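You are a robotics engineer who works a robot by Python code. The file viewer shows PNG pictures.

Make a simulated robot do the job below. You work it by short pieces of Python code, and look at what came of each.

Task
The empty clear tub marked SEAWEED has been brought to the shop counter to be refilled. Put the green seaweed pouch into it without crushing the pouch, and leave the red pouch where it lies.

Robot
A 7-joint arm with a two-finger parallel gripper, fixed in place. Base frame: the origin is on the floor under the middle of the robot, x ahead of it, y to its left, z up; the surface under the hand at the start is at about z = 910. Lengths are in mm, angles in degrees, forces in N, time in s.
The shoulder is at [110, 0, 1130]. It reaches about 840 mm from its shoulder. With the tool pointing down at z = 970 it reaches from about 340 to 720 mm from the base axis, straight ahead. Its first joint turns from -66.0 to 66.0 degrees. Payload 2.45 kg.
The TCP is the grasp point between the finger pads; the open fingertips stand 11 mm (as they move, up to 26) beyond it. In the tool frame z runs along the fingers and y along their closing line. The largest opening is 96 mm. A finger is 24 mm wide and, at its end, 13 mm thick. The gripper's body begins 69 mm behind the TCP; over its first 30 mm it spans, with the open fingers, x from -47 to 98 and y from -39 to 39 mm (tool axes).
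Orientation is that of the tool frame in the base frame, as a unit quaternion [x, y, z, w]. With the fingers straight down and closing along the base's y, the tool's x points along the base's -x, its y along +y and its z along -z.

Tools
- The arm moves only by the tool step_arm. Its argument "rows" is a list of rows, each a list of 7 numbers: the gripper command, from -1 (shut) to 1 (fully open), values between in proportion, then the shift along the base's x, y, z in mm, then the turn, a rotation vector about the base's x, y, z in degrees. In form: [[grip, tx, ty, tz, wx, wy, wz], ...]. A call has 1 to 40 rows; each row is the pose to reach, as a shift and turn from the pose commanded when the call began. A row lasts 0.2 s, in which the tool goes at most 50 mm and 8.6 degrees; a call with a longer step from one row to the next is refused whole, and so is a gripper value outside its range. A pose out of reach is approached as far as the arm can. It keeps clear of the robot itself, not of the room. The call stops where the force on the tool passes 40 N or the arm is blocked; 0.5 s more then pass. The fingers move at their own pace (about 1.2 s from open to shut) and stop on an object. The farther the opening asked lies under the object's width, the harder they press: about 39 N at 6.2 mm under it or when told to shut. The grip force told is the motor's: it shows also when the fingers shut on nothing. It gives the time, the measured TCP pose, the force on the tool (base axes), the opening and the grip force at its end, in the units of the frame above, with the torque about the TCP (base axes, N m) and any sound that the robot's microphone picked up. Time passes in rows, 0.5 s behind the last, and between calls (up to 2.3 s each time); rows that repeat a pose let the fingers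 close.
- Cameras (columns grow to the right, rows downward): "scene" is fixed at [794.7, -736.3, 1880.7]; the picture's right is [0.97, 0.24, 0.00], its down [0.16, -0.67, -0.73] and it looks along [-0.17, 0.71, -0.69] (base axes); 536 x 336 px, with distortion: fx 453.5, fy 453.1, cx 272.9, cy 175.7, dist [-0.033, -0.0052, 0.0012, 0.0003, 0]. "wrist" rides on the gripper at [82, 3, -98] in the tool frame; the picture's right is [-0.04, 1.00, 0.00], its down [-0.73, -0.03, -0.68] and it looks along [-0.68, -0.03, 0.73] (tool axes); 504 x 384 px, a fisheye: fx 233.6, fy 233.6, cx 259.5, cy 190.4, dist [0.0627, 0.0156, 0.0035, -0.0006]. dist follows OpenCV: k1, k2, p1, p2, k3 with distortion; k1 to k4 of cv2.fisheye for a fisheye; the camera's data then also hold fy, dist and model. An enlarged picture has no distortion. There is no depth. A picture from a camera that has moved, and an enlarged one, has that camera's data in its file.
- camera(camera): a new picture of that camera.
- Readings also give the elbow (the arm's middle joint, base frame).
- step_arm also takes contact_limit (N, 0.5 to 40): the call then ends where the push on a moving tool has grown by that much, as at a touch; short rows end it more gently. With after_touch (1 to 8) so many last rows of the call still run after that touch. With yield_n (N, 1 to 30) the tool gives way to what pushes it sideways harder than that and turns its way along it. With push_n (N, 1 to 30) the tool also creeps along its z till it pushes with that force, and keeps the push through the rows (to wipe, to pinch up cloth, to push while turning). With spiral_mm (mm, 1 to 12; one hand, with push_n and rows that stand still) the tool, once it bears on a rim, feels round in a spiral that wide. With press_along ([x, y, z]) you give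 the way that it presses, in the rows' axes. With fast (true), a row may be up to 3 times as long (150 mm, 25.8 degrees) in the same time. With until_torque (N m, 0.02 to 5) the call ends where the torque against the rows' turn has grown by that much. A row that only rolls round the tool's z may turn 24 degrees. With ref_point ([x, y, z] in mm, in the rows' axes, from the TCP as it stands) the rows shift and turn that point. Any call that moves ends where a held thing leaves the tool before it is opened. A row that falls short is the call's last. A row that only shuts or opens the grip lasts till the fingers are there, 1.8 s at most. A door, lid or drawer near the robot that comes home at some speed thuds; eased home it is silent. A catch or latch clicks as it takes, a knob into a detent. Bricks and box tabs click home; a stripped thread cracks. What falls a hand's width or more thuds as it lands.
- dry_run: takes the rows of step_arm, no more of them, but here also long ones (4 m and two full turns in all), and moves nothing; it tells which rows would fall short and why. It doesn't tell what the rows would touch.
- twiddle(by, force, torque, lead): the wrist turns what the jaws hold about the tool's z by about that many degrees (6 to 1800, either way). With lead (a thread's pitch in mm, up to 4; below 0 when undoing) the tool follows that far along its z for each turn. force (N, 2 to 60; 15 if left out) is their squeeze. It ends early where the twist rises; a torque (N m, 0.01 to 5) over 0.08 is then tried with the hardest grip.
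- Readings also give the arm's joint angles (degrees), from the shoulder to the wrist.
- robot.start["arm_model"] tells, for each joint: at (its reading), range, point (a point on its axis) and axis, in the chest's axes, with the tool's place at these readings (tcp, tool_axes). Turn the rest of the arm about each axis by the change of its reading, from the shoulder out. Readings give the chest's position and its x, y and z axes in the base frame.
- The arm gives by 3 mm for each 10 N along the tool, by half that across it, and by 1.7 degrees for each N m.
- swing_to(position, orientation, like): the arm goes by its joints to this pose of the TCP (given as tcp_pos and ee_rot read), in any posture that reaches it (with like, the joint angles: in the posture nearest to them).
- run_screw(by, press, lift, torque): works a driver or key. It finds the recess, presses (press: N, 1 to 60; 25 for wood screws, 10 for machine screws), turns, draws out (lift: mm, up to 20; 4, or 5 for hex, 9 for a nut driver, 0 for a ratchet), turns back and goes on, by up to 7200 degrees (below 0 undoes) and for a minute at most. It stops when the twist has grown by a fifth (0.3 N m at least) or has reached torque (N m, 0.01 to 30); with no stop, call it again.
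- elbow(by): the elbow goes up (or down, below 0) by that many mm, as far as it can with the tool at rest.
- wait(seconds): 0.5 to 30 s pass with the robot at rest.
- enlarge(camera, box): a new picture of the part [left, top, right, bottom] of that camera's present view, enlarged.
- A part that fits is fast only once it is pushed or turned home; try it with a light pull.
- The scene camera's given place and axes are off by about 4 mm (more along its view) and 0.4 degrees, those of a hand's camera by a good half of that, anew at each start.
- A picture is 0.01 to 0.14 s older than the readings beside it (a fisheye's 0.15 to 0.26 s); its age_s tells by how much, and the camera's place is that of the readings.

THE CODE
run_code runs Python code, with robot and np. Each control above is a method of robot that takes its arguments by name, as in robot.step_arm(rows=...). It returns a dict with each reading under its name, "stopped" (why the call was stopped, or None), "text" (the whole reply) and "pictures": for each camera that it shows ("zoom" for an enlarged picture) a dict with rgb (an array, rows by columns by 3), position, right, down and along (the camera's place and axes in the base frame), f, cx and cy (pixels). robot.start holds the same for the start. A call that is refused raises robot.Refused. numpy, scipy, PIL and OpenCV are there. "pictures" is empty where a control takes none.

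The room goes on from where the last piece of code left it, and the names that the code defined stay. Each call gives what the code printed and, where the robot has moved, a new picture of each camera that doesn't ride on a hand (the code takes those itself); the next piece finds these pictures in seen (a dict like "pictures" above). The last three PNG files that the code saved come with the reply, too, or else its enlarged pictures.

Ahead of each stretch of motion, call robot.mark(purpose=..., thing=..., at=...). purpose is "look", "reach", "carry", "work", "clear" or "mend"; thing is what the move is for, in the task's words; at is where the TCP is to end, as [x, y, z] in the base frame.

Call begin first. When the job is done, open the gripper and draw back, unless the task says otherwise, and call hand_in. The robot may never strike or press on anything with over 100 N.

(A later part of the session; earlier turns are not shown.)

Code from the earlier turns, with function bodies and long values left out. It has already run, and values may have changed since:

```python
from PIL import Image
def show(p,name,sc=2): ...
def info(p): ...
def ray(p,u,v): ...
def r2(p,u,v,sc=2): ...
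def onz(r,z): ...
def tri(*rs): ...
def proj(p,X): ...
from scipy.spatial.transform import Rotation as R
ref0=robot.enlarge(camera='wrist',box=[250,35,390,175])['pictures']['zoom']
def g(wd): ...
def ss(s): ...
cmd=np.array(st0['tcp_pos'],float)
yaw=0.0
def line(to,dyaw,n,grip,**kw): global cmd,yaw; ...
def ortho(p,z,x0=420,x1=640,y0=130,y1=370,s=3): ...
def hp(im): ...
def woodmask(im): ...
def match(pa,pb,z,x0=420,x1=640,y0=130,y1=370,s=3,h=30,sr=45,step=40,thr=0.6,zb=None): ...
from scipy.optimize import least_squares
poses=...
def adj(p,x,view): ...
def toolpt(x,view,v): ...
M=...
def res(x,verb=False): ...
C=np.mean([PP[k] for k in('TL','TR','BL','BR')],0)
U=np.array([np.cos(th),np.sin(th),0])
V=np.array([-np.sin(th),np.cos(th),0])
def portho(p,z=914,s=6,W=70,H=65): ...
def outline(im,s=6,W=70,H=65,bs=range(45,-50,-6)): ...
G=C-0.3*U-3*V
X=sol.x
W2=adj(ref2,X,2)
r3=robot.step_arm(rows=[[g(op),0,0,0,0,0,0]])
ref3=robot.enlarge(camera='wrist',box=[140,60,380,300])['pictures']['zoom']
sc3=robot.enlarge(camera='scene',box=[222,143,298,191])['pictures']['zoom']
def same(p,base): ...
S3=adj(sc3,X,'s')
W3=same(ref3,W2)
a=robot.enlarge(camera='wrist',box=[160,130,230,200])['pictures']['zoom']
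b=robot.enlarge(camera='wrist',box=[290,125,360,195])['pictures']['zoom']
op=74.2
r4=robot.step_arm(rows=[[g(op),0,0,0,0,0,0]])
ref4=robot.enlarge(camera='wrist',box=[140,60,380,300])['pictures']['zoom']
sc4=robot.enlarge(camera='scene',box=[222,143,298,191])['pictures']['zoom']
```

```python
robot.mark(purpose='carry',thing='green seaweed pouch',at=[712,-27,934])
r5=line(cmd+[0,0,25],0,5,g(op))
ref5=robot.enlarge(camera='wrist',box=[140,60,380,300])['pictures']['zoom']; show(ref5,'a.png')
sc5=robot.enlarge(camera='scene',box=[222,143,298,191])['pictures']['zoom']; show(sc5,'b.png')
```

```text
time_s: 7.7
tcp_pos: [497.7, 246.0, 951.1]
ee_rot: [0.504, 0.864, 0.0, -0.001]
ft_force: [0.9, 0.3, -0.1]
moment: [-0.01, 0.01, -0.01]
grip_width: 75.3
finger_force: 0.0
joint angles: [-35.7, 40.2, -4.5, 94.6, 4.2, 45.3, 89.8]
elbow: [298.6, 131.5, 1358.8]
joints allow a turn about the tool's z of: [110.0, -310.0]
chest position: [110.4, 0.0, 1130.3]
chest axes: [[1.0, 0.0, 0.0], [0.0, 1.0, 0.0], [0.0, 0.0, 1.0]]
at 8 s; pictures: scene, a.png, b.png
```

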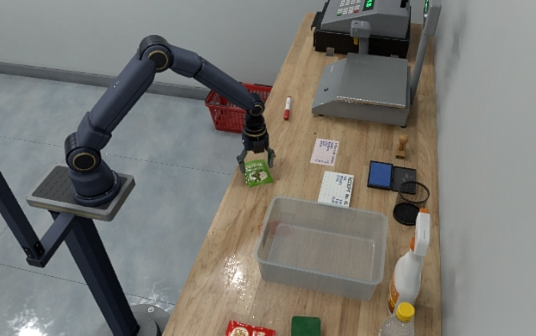

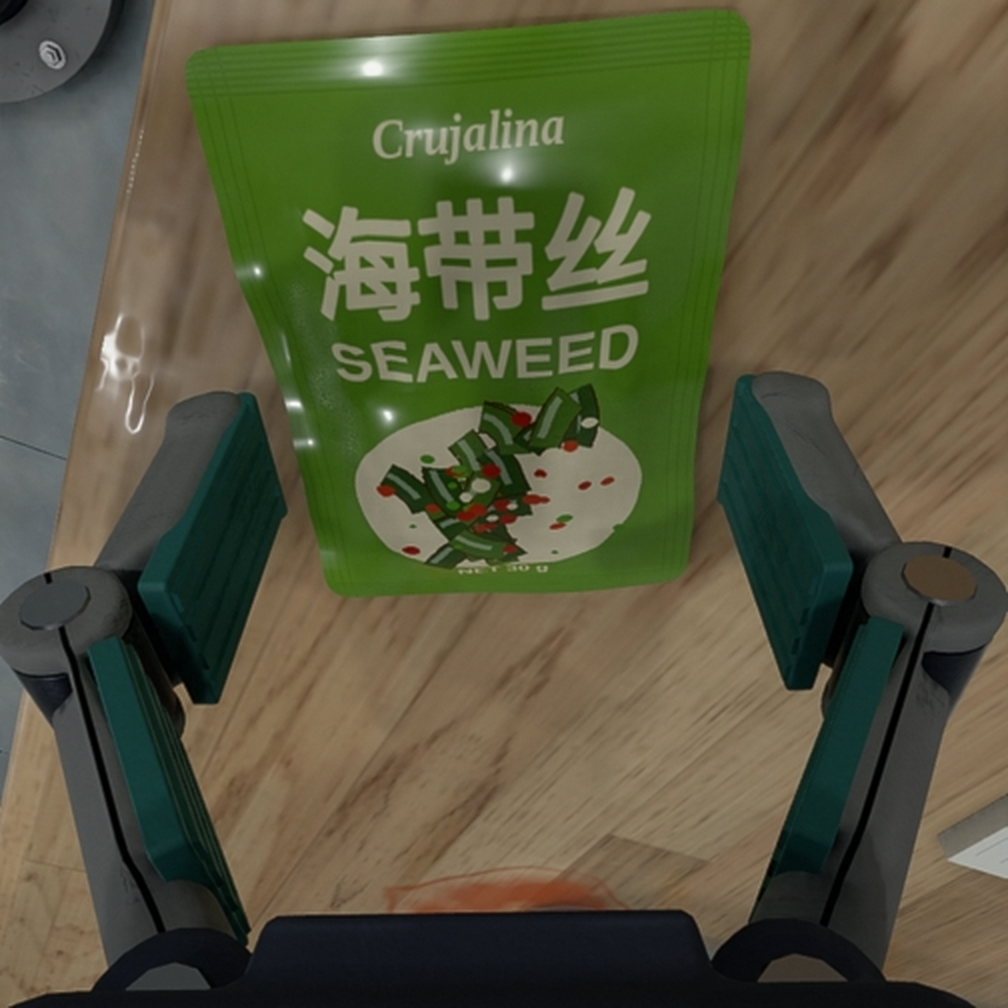

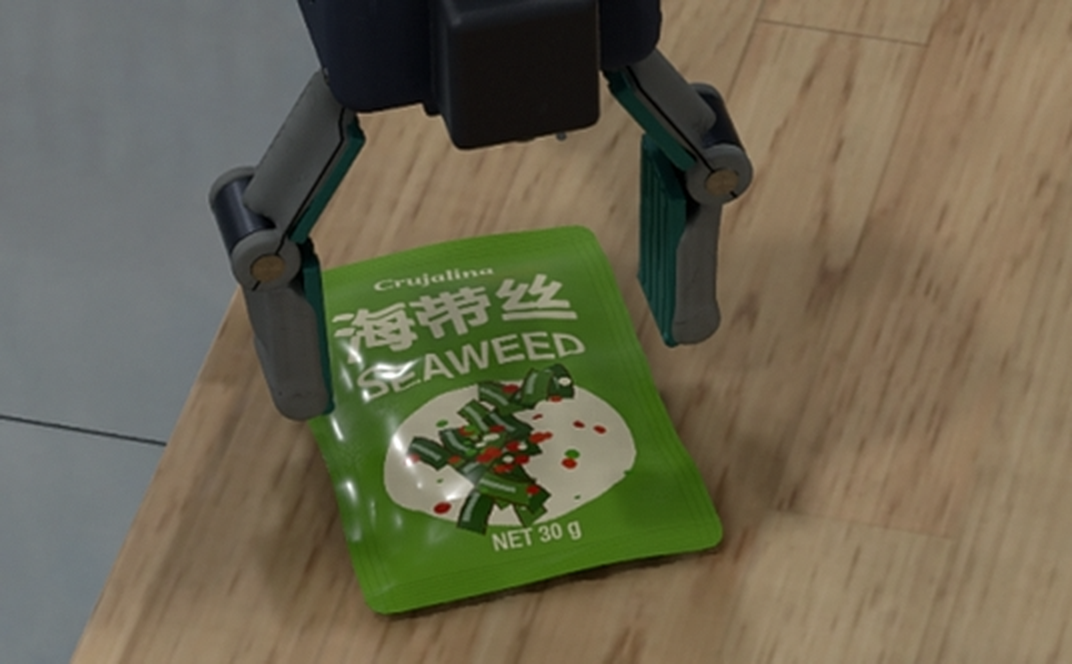

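```python
poses.append((np.array(r5['tcp_pos'],float),R.from_quat(r5['ee_rot'])))
m05=match(ref0,ref5,907); M.append((ref0,0,ref5,3,[v for v in m05.values() if v[2]>0.9],0.3)); print(len(M[-1][4]))
poses.append((np.array(r4['tcp_pos'],float),R.from_quat(r4['ee_rot'])))
m04=match(ref0,ref4,907); M.append((ref0,0,ref4,4,[v for v in m04.values() if v[2]>0.9],0.3)); print(len(M[-1][4]))
poses.append((np.array(r3['tcp_pos'],float),R.from_quat(r3['ee_rot'])))
m03=match(ref0,ref3,907); M.append((ref0,0,ref3,5,[v for v in m03.values() if v[2]>0.9],0.3)); print(len(M[-1][4]))
sol=least_squares(res,np.r_[X,np.zeros(18)],loss='soft_l1',f_scale=2); X=sol.x; print(X[:16])
for i in range(6): print(i,toolpt(X,i,[0,0,0]),toolpt(X,i,[0,0,20]))
print(cmd)
oa=portho(adj(ref5,X,3),z=911); outline(oa)
Image.fromarray(np.hstack([portho(adj(ref3,X,5),z=911),portho(adj(ref4,X,4),z=911),oa])).resize((1890,585)).save('a.png')
```

```text
37
19
21
[ -0.77   0.47   1.52   0.2    0.02   0.13   0.24  -1.53  -3.72  -0.29
   0.27   0.06 909.34  48.52  10.25  12.2 ]
0 [ 436.43  122.6  1293.21] [ 436.39  122.6  1273.21]
1 [498.01 248.66 987.95] [497.96 248.53 967.95]
2 [498.08 248.41 929.95] [498.03 248.41 909.95]
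3 [497.34 245.52 950.33] [497.29 245.56 930.33]
4 [498.12 247.09 929.11] [498.12 247.11 909.11]
5 [497.37 247.47 927.66] [497.33 247.49 907.66]
[497.29 246.52 952.22]
45 -45.3 37.0 w 82.3
39 -45.3 37.5 w 82.8
33 -45.2 37.5 w 82.7
27 -45.3 37.3 w 82.7
21 -45.3 37.3 w 82.7
15 -44.7 37.2 w 81.8
9 -43.7 37.0 w 80.7
3 -43.2 37.2 w 80.3
-3 -42.3 37.2 w 79.5
-9 -42.3 36.8 w 79.2
-15 -38.7 37.0 w 75.7
-21 -42.8 37.2 w 80.0
-27 -42.8 37.7 w 80.5
-33 -43.2 38.5 w 81.7
-39 -43.0 39.0 w 82.0
-45 -43.0 39.0 w 82.0
at 8 s; pictures: a.png
```

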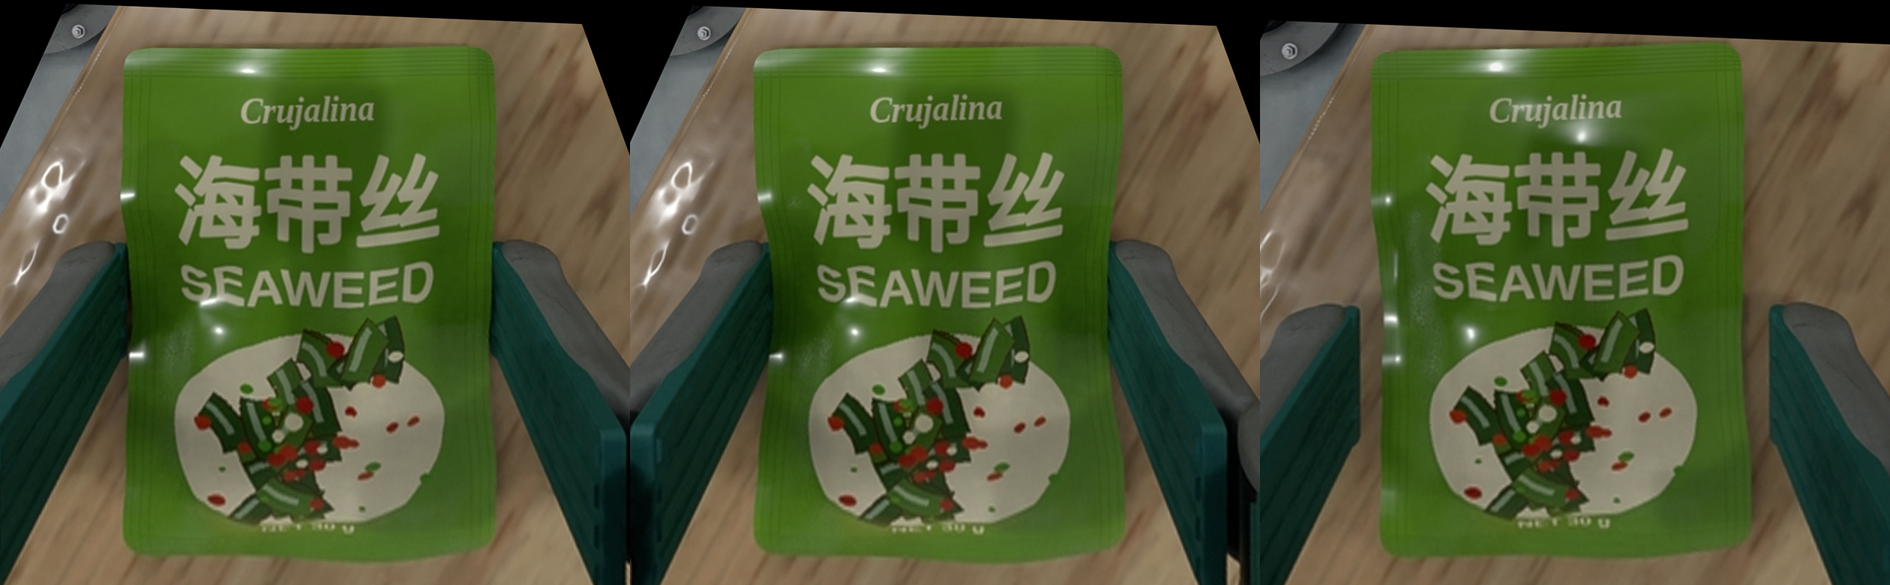

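```python
def ext(o): return 11+np.sqrt(51.6**2-(37-(96-o)/2)**2)-36
def zc(o): return 927.4+ext(o)-ext(78)
G2=C-2.7*U-4*V-np.array([0.2,0.8,0]); G2[2]=zc(86)
robot.mark(purpose='mend',thing='green seaweed pouch',at=[round(G2[0],1),round(G2[1],1),931])
d=G2-cmd; n=7
rows=[[g(89),*(d*ss((i+1)/n)).tolist(),0,0,1.3*ss((i+1)/n)] for i in range(n)]
prev=86
for o in (85,81,77,73,69.5,66,66):
    rows.append([g(o),float(d[0]),float(d[1]),float(zc(prev)-cmd[2]),0,0,1.3]); prev=o
rows[-1][3]+=0.4
op=66
print(np.array(rows))
r6=robot.step_arm(rows=rows); print(r6['text'])
cmd=cmd+np.array(rows[-1][1:4]); yaw+=1.3; print(cmd)
ref6=robot.enlarge(camera='wrist',box=[140,60,380,300])['pictures']['zoom']; show(ref6,'a.png')
sc6=robot.enlarge(camera='scene',box=[222,143,298,191])['pictures']['zoom']; show(sc6,'b.png')
```

```text
[[  0.85  -0.03  -0.15  -1.53   0.     0.     0.07]
 [  0.85  -0.1   -0.54  -5.49   0.     0.     0.26]
 [  0.85  -0.2   -1.07 -10.9    0.     0.     0.51]
 [  0.85  -0.3   -1.66 -16.79   0.     0.     0.79]
 [  0.85  -0.4   -2.19 -22.2    0.     0.     1.04]
 [  0.85  -0.47  -2.58 -26.15   0.     0.     1.23]
 [  0.85  -0.5   -2.73 -27.69   0.     0.     1.3 ]
 [  0.77  -0.5   -2.73 -27.69   0.     0.     1.3 ]
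 [  0.69  -0.5   -2.73 -27.29   0.     0.     1.3 ]
 [  0.6   -0.5   -2.73 -25.83   0.     0.     1.3 ]
 [  0.52  -0.5   -2.73 -24.5    0.     0.     1.3 ]
 [  0.45  -0.5   -2.73 -23.31   0.     0.     1.3 ]
 [  0.38  -0.5   -2.73 -22.35   0.     0.     1.3 ]
 [  0.38  -0.5   -2.73 -21.09   0.     0.     1.3 ]]
time_s: 12.0
tcp_pos: [496.8, 244.0, 932.2]
ee_rot: [0.495, 0.869, 0.0, 0.001]
ft_force: [-0.6, 0.8, 1.2]
moment: [0.01, -0.01, 0.0]
grip_width: 64.6
finger_force: 1.4
joint angles: [-35.3, 42.4, -4.2, 95.4, 4.2, 42.4, 88.5]
elbow: [306.3, 136.1, 1347.4]
joints allow a turn about the tool's z of: [110.0, -310.0]
chest position: [110.4, 0.0, 1130.3]
chest axes: [[1.0, 0.0, 0.0], [0.0, 1.0, 0.0], [0.0, 0.0, 1.0]]
[496.79 243.79 931.13]
at 12 s; pictures: scene, a.png, b.png
```

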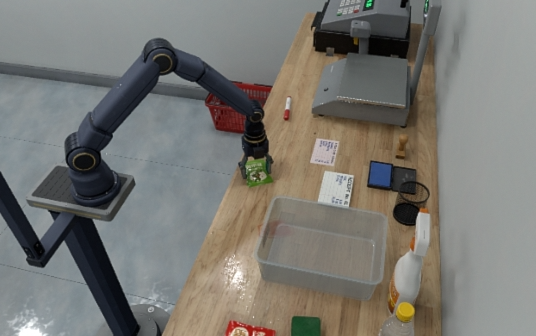

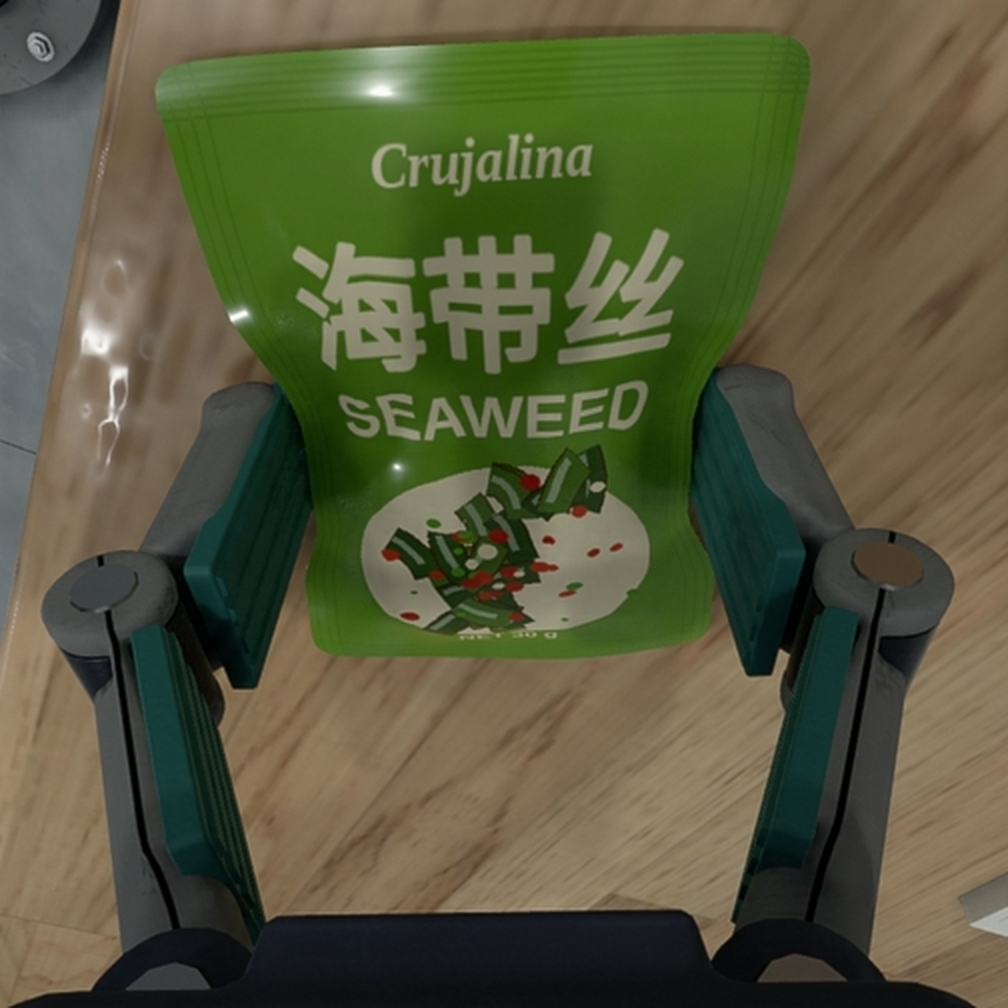

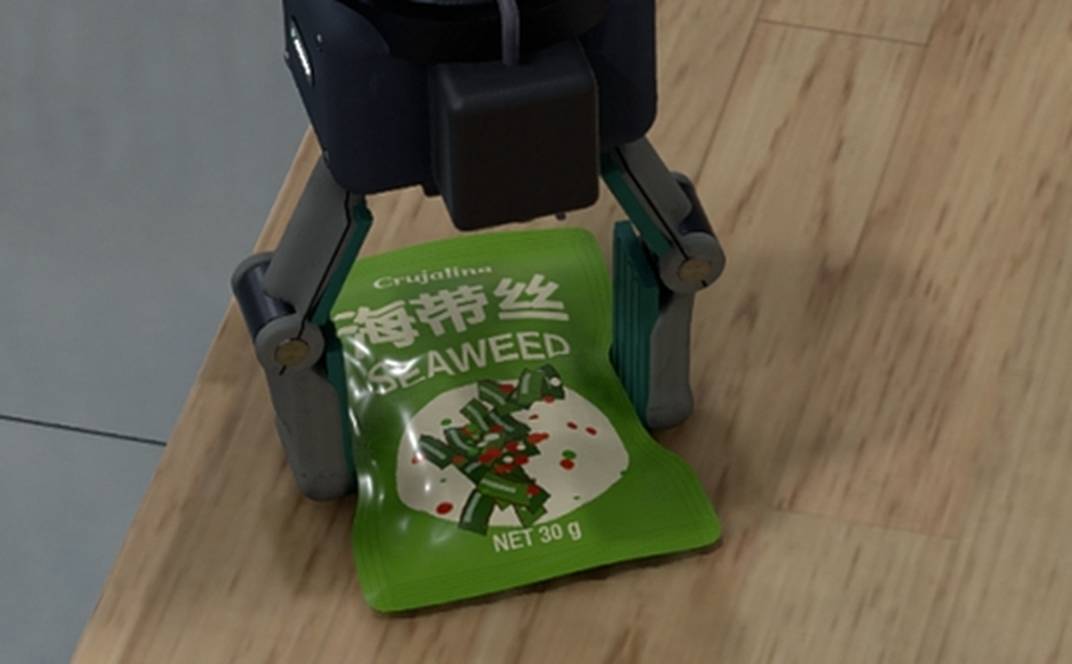

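```python
op=60
dz=float(ext(59)-ext(65))
r7=robot.step_arm(rows=[[g(op),0,0,dz*0.4,0,0,0],[g(op),0,0,dz,0,0,0]]); print(r7['text']); cmd=cmd+[0,0,dz]
ref7=robot.enlarge(camera='wrist',box=[140,60,380,300])['pictures']['zoom']; show(ref7,'a.png')
sc7=robot.enlarge(camera='scene',box=[222,143,298,191])['pictures']['zoom']; show(sc7,'b.png')
```

```text
time_s: 13.1
tcp_pos: [497.4, 245.0, 932.8]
ee_rot: [0.495, 0.869, 0.0, 0.001]
ft_force: [-1.0, 0.1, -0.4]
moment: [0.02, 0.02, 0.0]
grip_width: 57.2
finger_force: 0.4
joint angles: [-35.3, 42.2, -4.2, 95.4, 4.2, 42.6, 88.6]
elbow: [302.6, 135.3, 1348.3]
joints allow a turn about the tool's z of: [110.0, -310.0]
chest position: [110.4, 0.0, 1130.3]
chest axes: [[1.0, 0.0, 0.0], [0.0, 1.0, 0.0], [0.0, 0.0, 1.0]]
at 13 s; pictures: scene, a.png, b.png
```

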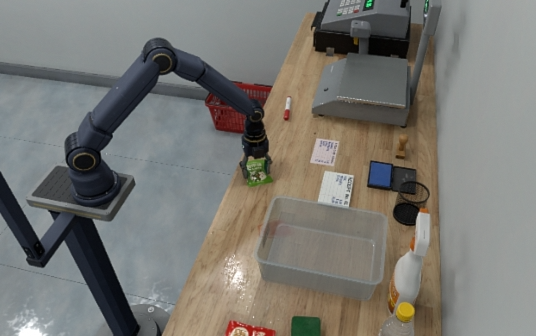

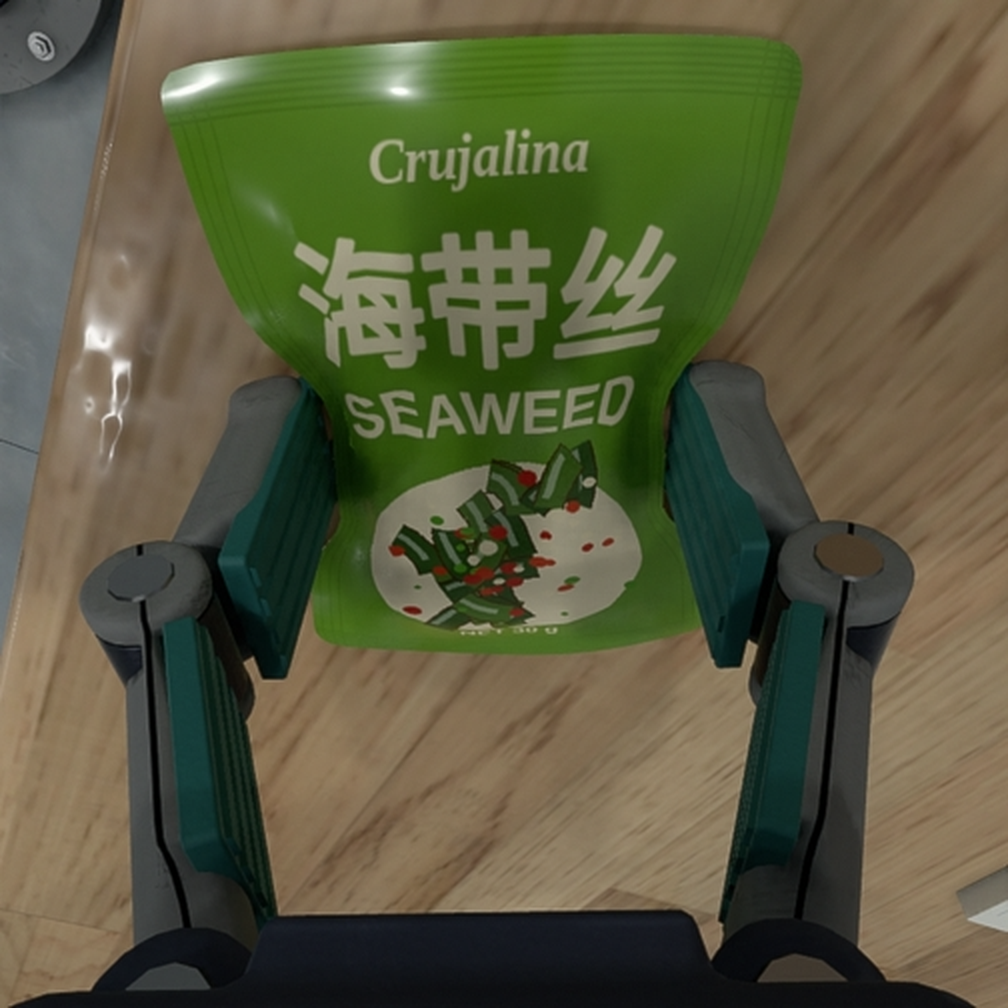

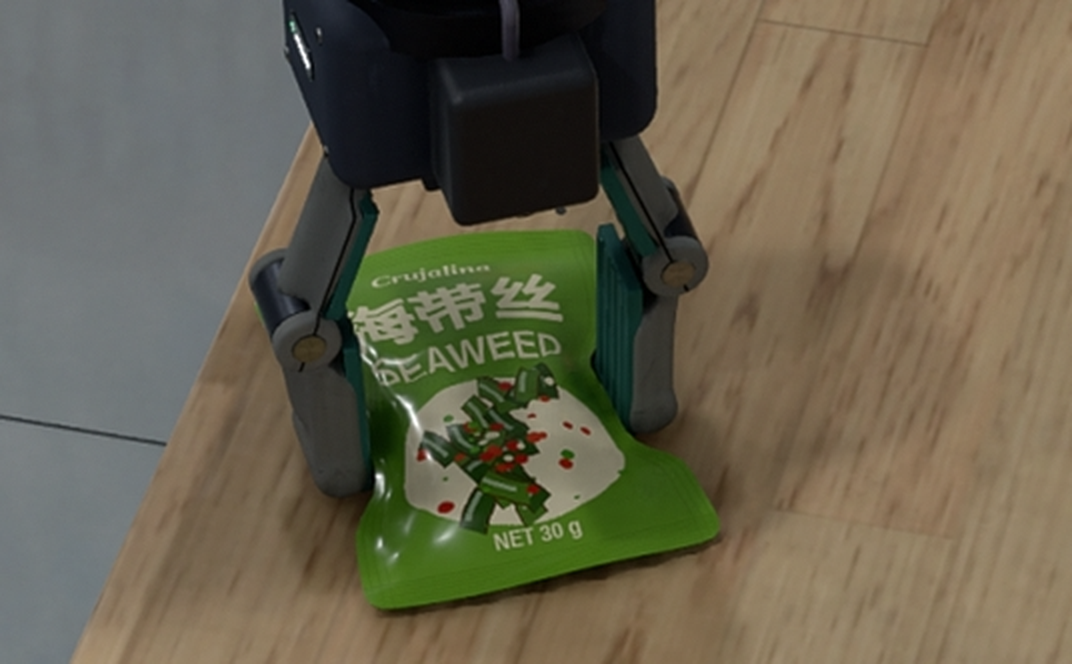

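```python
r8=robot.wait(seconds=0.5); print(r8['text'])
ref8=robot.enlarge(camera='wrist',box=[180,100,340,230])['pictures']['zoom']; show(ref8,'a.png')
sc8=robot.enlarge(camera='scene',box=[222,143,298,191])['pictures']['zoom']; show(sc8,'b.png')
```

```text
time_s: 13.6
tcp_pos: [497.4, 245.0, 932.7]
ee_rot: [0.495, 0.869, 0.0, 0.001]
ft_force: [1.6, -0.8, 0.5]
mean force: [-0.34, -0.08, 0.18]
moment: [0.03, -0.01, -0.03]
grip_width: 57.2
finger_force: 1.4
joint angles: [-35.3, 42.2, -4.2, 95.4, 4.2, 42.6, 88.5]
elbow: [302.6, 135.3, 1348.3]
chest position: [110.4, 0.0, 1130.3]
chest axes: [[1.0, 0.0, 0.0], [0.0, 1.0, 0.0], [0.0, 0.0, 1.0]]
at 14 s; pictures: scene, a.png, b.png
```

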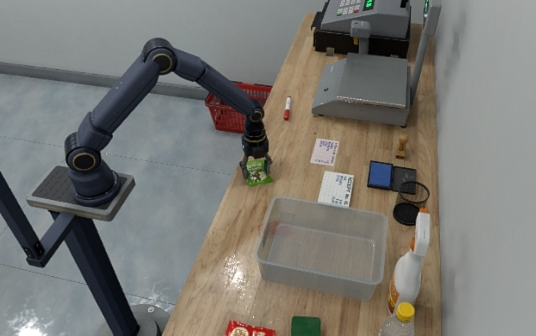

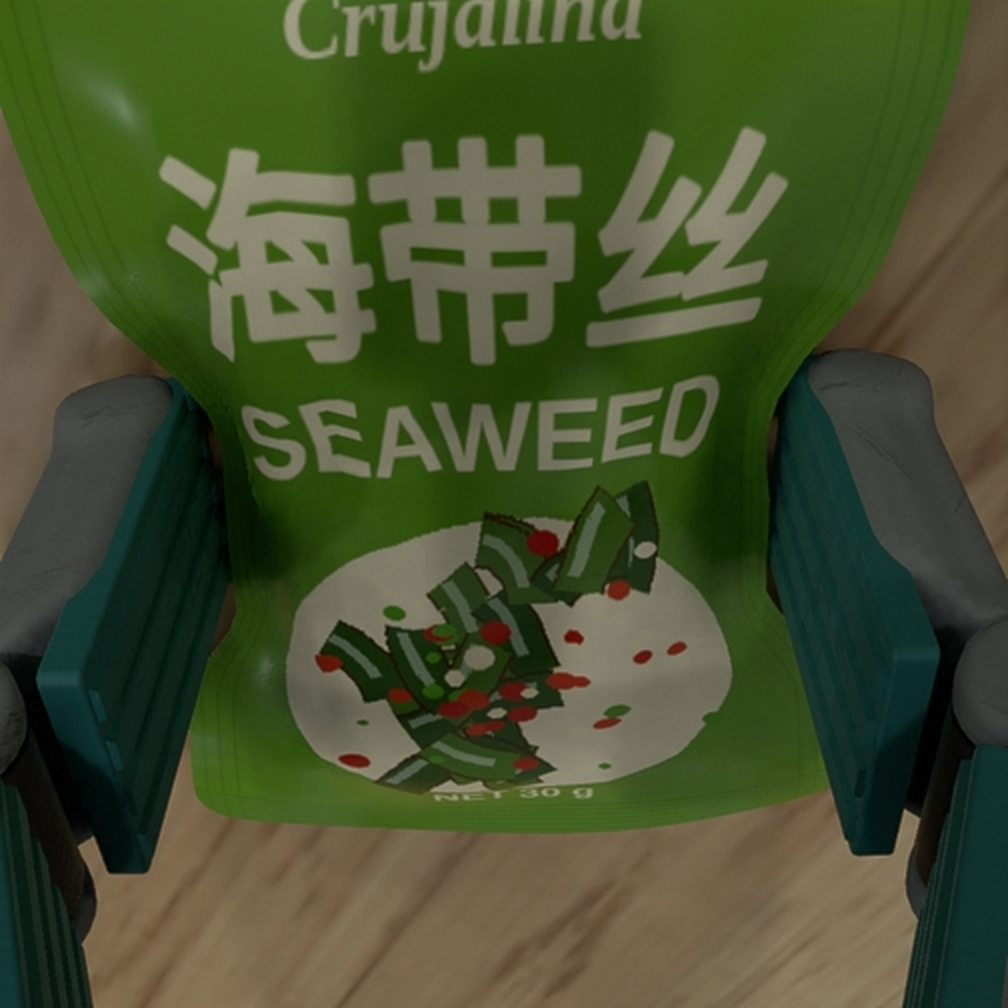

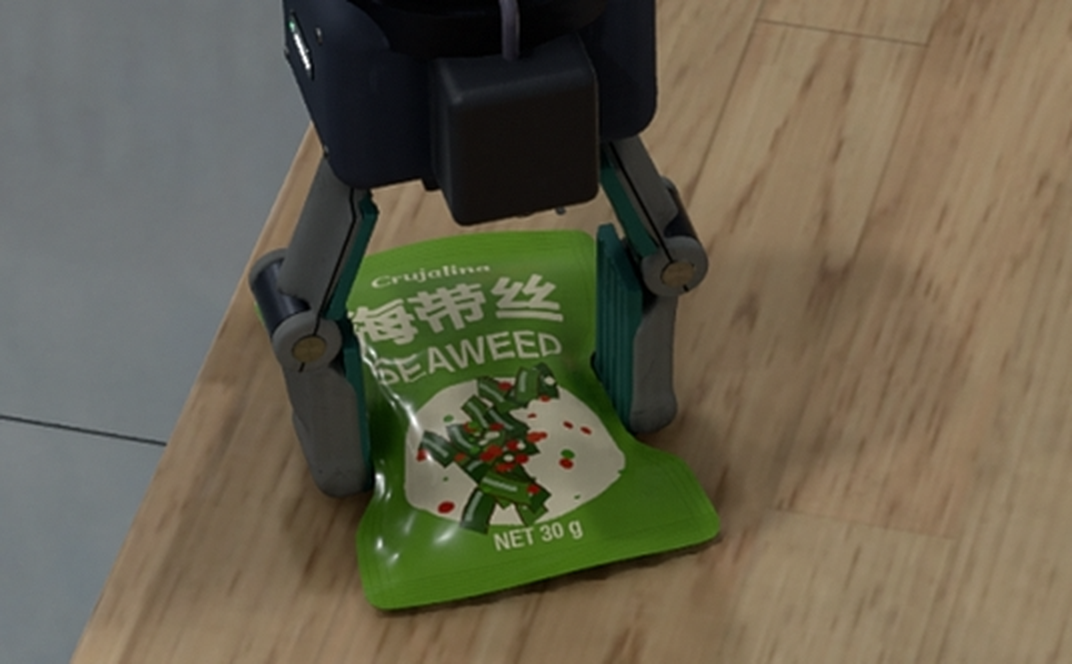

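```python
robot.mark(purpose='carry',thing='green seaweed pouch',at=[712,-27,938])
zgrasp=cmd[2]
r9=line(cmd+[0,0,30],0,6,g(op))
ref9=robot.enlarge(camera='wrist',box=[140,60,380,300])['pictures']['zoom']; show(ref9,'a.png')
sc9=robot.enlarge(camera='scene',box=[222,140,298,188])['pictures']['zoom']; show(sc9,'b.png')
```

```text
time_s: 15.1
tcp_pos: [497.6, 244.9, 963.7]
ee_rot: [0.495, 0.869, 0.001, 0.001]
ft_force: [-0.7, 0.3, -0.1]
moment: [0.0, -0.02, 0.0]
grip_width: 58.2
finger_force: 0.1
joint angles: [-35.5, 38.8, -4.6, 94.8, 4.0, 46.5, 88.7]
elbow: [291.0, 126.3, 1361.4]
joints allow a turn about the tool's z of: [110.0, -310.0]
chest position: [110.4, 0.0, 1130.3]
chest axes: [[1.0, 0.0, 0.0], [0.0, 1.0, 0.0], [0.0, 0.0, 1.0]]
stopped in row 6: the held thing left the tool; the commanded pose is now the measured one
at 15 s; pictures: scene, a.png, b.png
```

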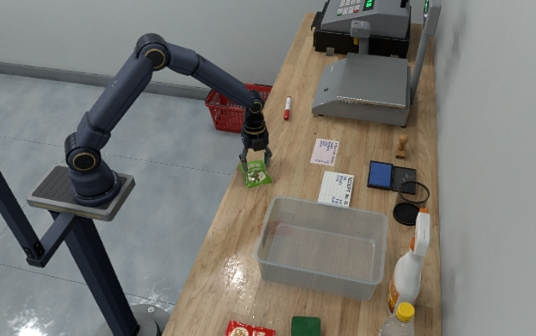

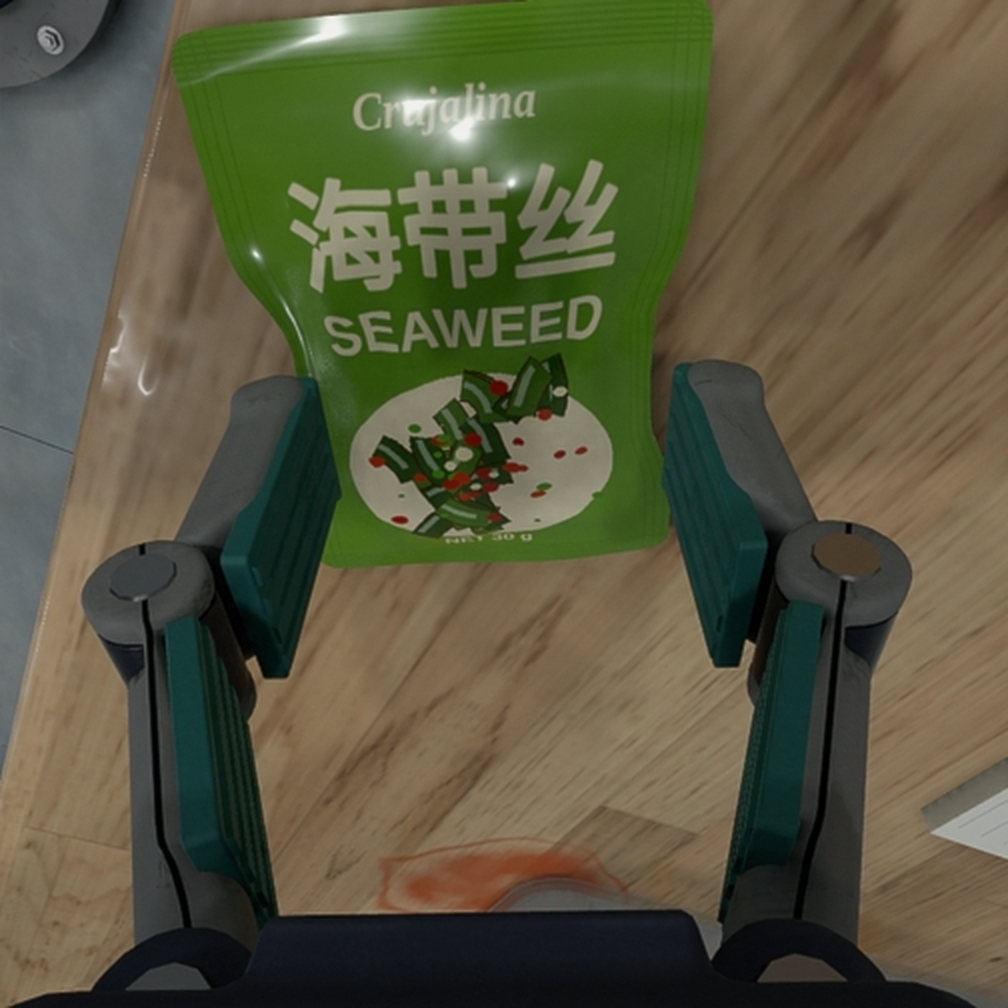

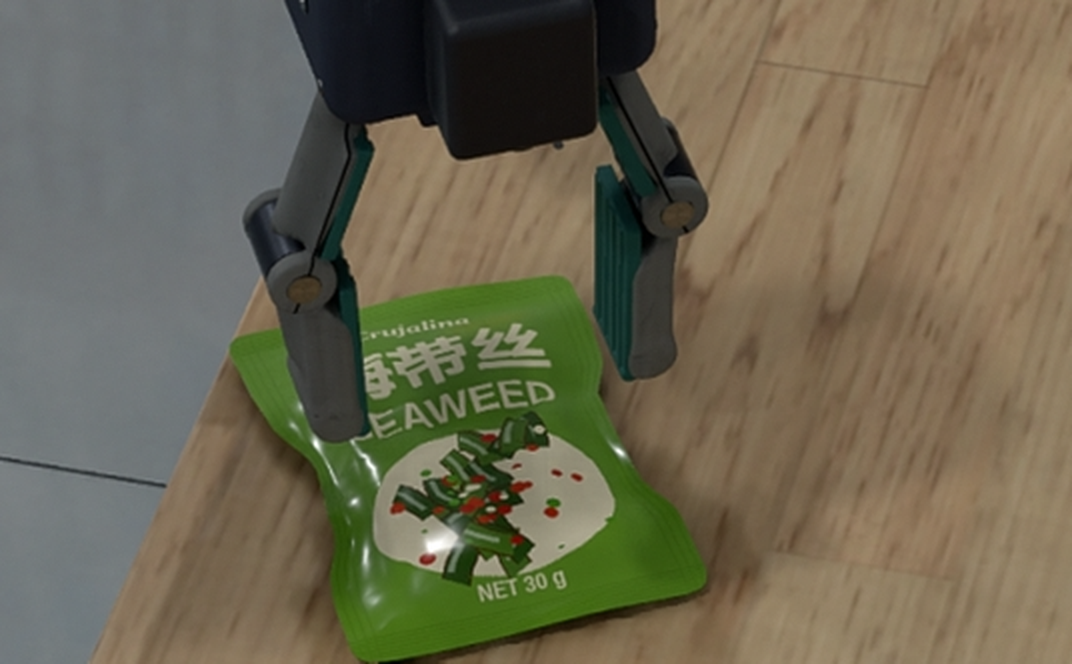

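```python
cmd=np.array(r9['tcp_pos'],float)
r10=robot.wait(seconds=1.0); print(r10['text'])
ref10=robot.enlarge(camera='wrist',box=[150,40,370,260])['pictures']['zoom']; show(ref10,'a.png')
sc10=robot.enlarge(camera='scene',box=[226,150,290,190])['pictures']['zoom']; show(sc10,'b.png')
```

```text
time_s: 16.1
tcp_pos: [497.6, 244.8, 963.6]
ee_rot: [0.495, 0.869, 0.0, 0.001]
ft_force: [0.5, 0.5, -0.6]
mean force: [0.06, 0.0, -0.03]
moment: [-0.01, 0.02, -0.01]
grip_width: 60.0
finger_force: 0.0
joint angles: [-35.5, 38.8, -4.6, 94.8, 4.0, 46.6, 88.7]
elbow: [291.0, 126.3, 1361.4]
chest position: [110.4, 0.0, 1130.3]
chest axes: [[1.0, 0.0, 0.0], [0.0, 1.0, 0.0], [0.0, 0.0, 1.0]]
at 16 s; pictures: scene, a.png, b.png
```

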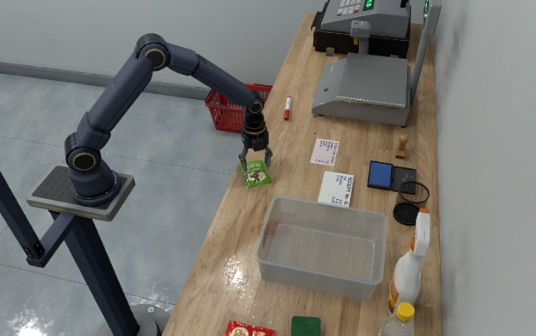

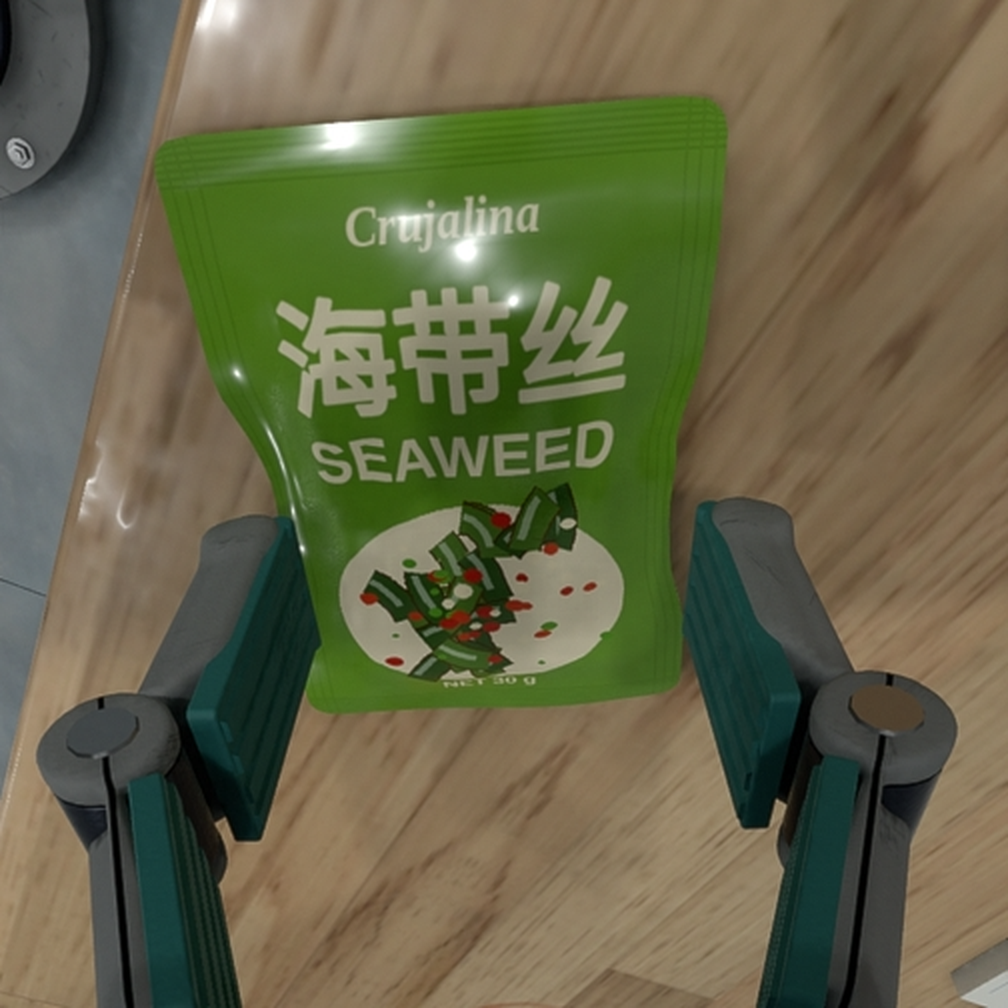

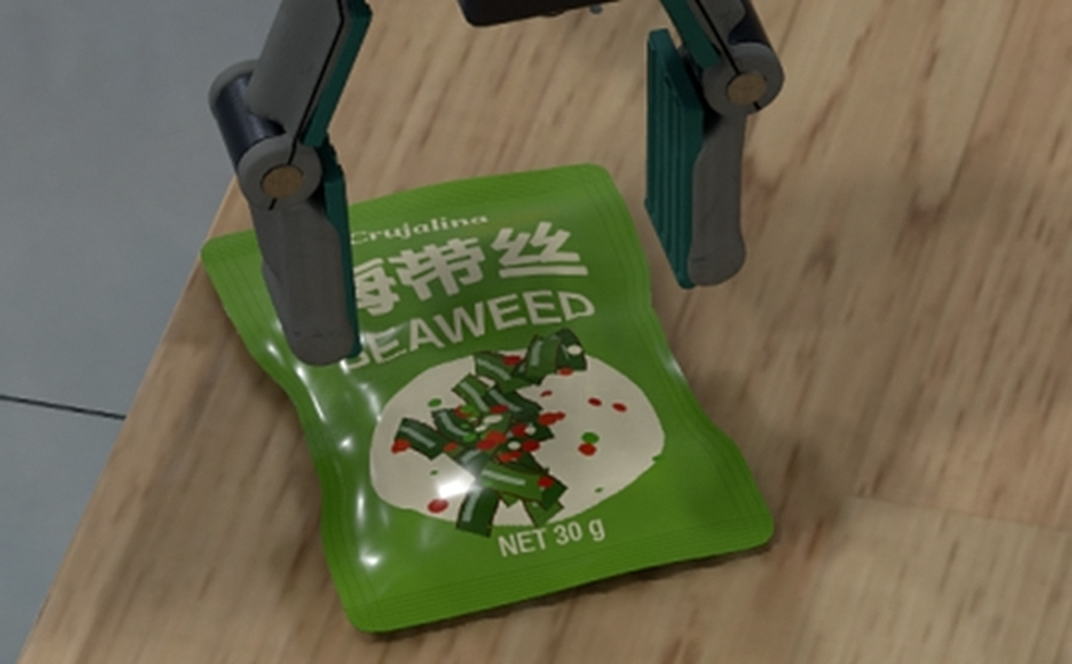

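```python
def addview(r,p):
    global X
    poses.append((np.array(r['tcp_pos'],float),R.from_quat(r['ee_rot']))); i=len(poses)-1
    m=match(ref0,p,908); M.append((ref0,0,p,i,[v for v in m.values() if v[2]>0.9],0.3)); print(i,len(M[-1][4]))
    X=np.r_[X,np.zeros(6)]; return i
i7=addview(r7,ref7); i10=addview(r10,ref10)
sol=least_squares(res,X,loss='soft_l1',f_scale=2); X=sol.x; print(X[:16])
for i in range(len(poses)): print(i,toolpt(X,i,[0,0,0]),toolpt(X,i,[0,40,20]),toolpt(X,i,[0,-40,20]))
S=adj(sc10,X,'s');W=adj(ref10,X,i10)
for nm,a,b in(('TL',(197,243),(151,140)),('TR',(603,160),(728,93)),('BR',(779,542),(682,692)),('BL',(352,638),(308,716)),('dot',(437,506),(394,661)),('gdot',(435,403),(409,564)),('white',(576,350),(569,524)),('dot2',(619,407),(590,587))):
    p,e=tri(r2(S,*a),r2(W,*b)); print(nm,p,e,round((p-C)@U,1),round((p-C)@V,1))
S7=adj(sc7,X,'s');W7=adj(ref7,X,i7)
for nm,a,b in(('dot',(446,507),(412,610)),('gdot',(448,418),(437,521)),('white',(549,380),(589,482)),('dot2',(585,431),(608,541))):
    p,e=tri(r2(S7,*a),r2(W7,*b)); print('held',nm,p,e,round((p-C)@U,1),round((p-C)@V,1))
oa=portho(W,z=914); outline(oa); ob=portho(S,z=914); print(); outline(ob)
Image.fromarray(np.hstack([oa,ob])).save('a.png')
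```

```text
6 15
7 32
[ -0.88   0.48   1.59   0.21   0.04   0.13  -0.12  -0.69  -4.17  -0.28
   0.27   0.06 909.77  48.48  10.25  12.19]
0 [ 436.5   122.71 1293.3 ] [ 436.57  162.71 1273.31] [ 436.35   82.71 1273.28]
1 [498.03 248.71 988.33] [532.76 268.35 968.12] [463.22 228.8  968.54]
2 [498.1  248.46 930.37] [532.87 268.15 910.3 ] [463.24 228.76 910.45]
3 [497.37 245.55 950.7 ] [532.15 265.28 930.67] [462.51 225.89 930.73]
4 [498.15 247.1  929.5 ] [532.97 266.81 909.52] [463.34 227.44 909.47]
5 [497.4  247.47 928.03] [532.22 267.12 908.  ] [462.53 227.84 908.06]
6 [496.69 245.21 931.72] [531.12 265.6  911.75] [462.29 224.83 911.7 ]
7 [498.07 244.43 963.5 ] [532.49 264.83 943.52] [463.7  223.99 943.49]
TL [428.18 269.8  913.37] [0.1, 0.1] -50.4 51.7
TR [496.83 312.29 911.84] [0.3, 0.3] 30.3 55.1
BR [555.79 218.45 911.63] [0.7, 0.7] 35.8 -55.6
BL [485.93 174.28 913.31] [0.5, 0.5] -46.7 -59.9
dot [494.36 203.94 920.41] [0.0, 0.0] -24.9 -38.2
gdot [487.2  228.13 922.5 ] [0.1, 0.1] -19.3 -13.6
white [508.74 248.68 921.88] [0.1, 0.1] 9.6 -6.2
dot2 [519.94 237.75 919.8 ] [0.0, 0.0] 14.0 -21.2
held dot [497.67 207.85 920.89] [0.1, 0.1] -20.1 -36.4
held gdot [491.49 232.48 923.87] [0.1, 0.1] -13.4 -11.9
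held white [509.87 250.72 922.84] [0.1, 0.1] 11.5 -5.0
held dot2 [521.12 239.41 919.98] [0.0, 0.0] 15.8 -20.3
45 -50.7 30.5 w 81.2
39 -50.5 30.8 w 81.3
33 -50.3 30.8 w 81.2
27 -50.2 30.7 w 80.8
21 -50.0 30.7 w 80.7
15 -49.2 29.7 w 78.8
9 -46.7 28.5 w 75.2
3 -44.7 28.3 w 73.0
-3 -43.8 28.3 w 72.2
-9 -40.8 28.5 w 69.3
-15 -40.0 29.0 w 69.0
-21 -41.2 30.0 w 71.2
-27 -41.0 31.8 w 72.8
-33 -41.0 33.7 w 74.7
-39 -41.3 34.5 w 75.8
-45 -44.3 34.7 w 79.0

45 -50.7 30.3 w 81.0
39 -50.0 30.8 w 80.8
33 -49.5 30.8 w 80.3
27 -48.8 30.7 w 79.5
21 -48.0 30.7 w 78.7
15 -46.7 29.3 w 76.0
9 -44.5 28.3 w 72.8
3 -42.8 28.5 w 71.3
-3 -42.7 28.5 w 71.2
-9 -42.7 28.7 w 71.3
-15 -42.8 29.3 w 72.2
-21 -43.0 30.3 w 73.3
-27 -44.3 32.2 w 76.5
-33 -45.7 33.8 w 79.5
-39 -46.3 34.3 w 80.7
-45 -46.3 34.5 w 80.8
at 16 s; pictures: a.png
```

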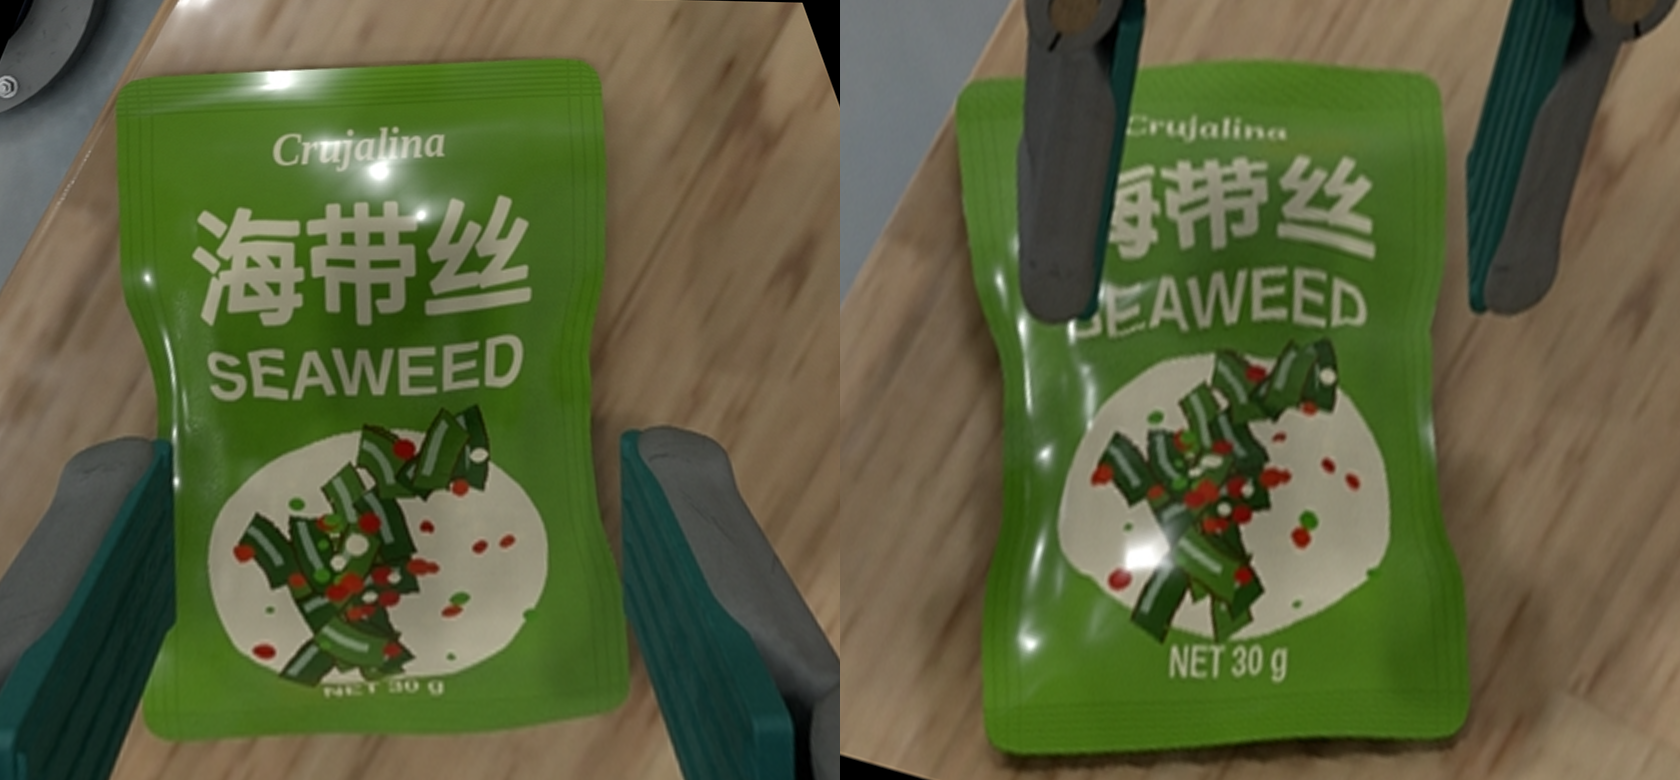

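```python
cmd=np.array([497.6,244.8,963.8]); tr=toolpt(X,i10,[0,0,0])
G3=C-7.3*U-4.5*V; G3[:2]+=(cmd-tr)[:2]; G3[2]=zc(85)-0.5
robot.mark(purpose='mend',thing='green seaweed pouch',at=[round(G3[0],1),round(G3[1],1),934])
d=G3-cmd; n=7
rows=[[g(86),*(d*ss((i+1)/n)).tolist(),0,0,1.2*ss((i+1)/n)] for i in range(n)]
prev=85
for o in (81,76,71,66,61,56,50.5,45,45):
    rows.append([g(o),float(d[0]),float(d[1]),float(zc(prev)-0.5-cmd[2]+0.05),0,0,1.2]); prev=o
op=45
print(np.array(rows))
r11=robot.step_arm(rows=rows); print(r11['text'])
cmd=cmd+np.array(rows[-1][1:4]); yaw+=1.2; print(cmd)
ref11=robot.enlarge(camera='wrist',box=[140,60,380,300])['pictures']['zoom']; show(ref11,'a.png')
sc11=robot.enlarge(camera='scene',box=[226,150,290,190])['pictures']['zoom']; show(sc11,'b.png')
```

```text
[[  0.79  -0.27  -0.14  -2.18   0.     0.     0.07]
 [  0.79  -0.96  -0.5   -7.81   0.     0.     0.24]
 [  0.79  -1.91  -1.   -15.5    0.     0.     0.47]
 [  0.79  -2.94  -1.54 -23.88   0.     0.     0.73]
 [  0.79  -3.89  -2.03 -31.57   0.     0.     0.96]
 [  0.79  -4.58  -2.39 -37.19   0.     0.     1.13]
 [  0.79  -4.85  -2.53 -39.37   0.     0.     1.2 ]
 [  0.69  -4.85  -2.53 -39.32   0.     0.     1.2 ]
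 [  0.58  -4.85  -2.53 -37.86   0.     0.     1.2 ]
 [  0.48  -4.85  -2.53 -36.22   0.     0.     1.2 ]
 [  0.38  -4.85  -2.53 -34.78   0.     0.     1.2 ]
 [  0.27  -4.85  -2.53 -33.52   0.     0.     1.2 ]
 [  0.17  -4.85  -2.53 -32.42   0.     0.     1.2 ]
 [  0.05  -4.85  -2.53 -31.47   0.     0.     1.2 ]
 [ -0.06  -4.85  -2.53 -30.6    0.     0.     1.2 ]
 [ -0.06  -4.85  -2.53 -29.89   0.     0.     1.2 ]]
time_s: 20.9
tcp_pos: [493.2, 241.1, 934.9]
ee_rot: [0.487, 0.873, 0.0, -0.001]
ft_force: [0.2, -0.4, 5.3]
moment: [-0.03, -0.03, -0.04]
grip_width: 43.3
finger_force: 0.0
joint angles: [-35.3, 41.3, -4.2, 96.7, 4.2, 42.1, 87.5]
elbow: [301.1, 137.4, 1352.4]
joints allow a turn about the tool's z of: [110.0, -310.0]
chest position: [110.3, 0.0, 1130.3]
chest axes: [[1.0, 0.0, 0.0001], [0.0, 1.0, 0.0], [-0.0001, 0.0, 1.0]]
[492.75 242.27 933.91]
at 21 s; pictures: scene, a.png, b.png
```

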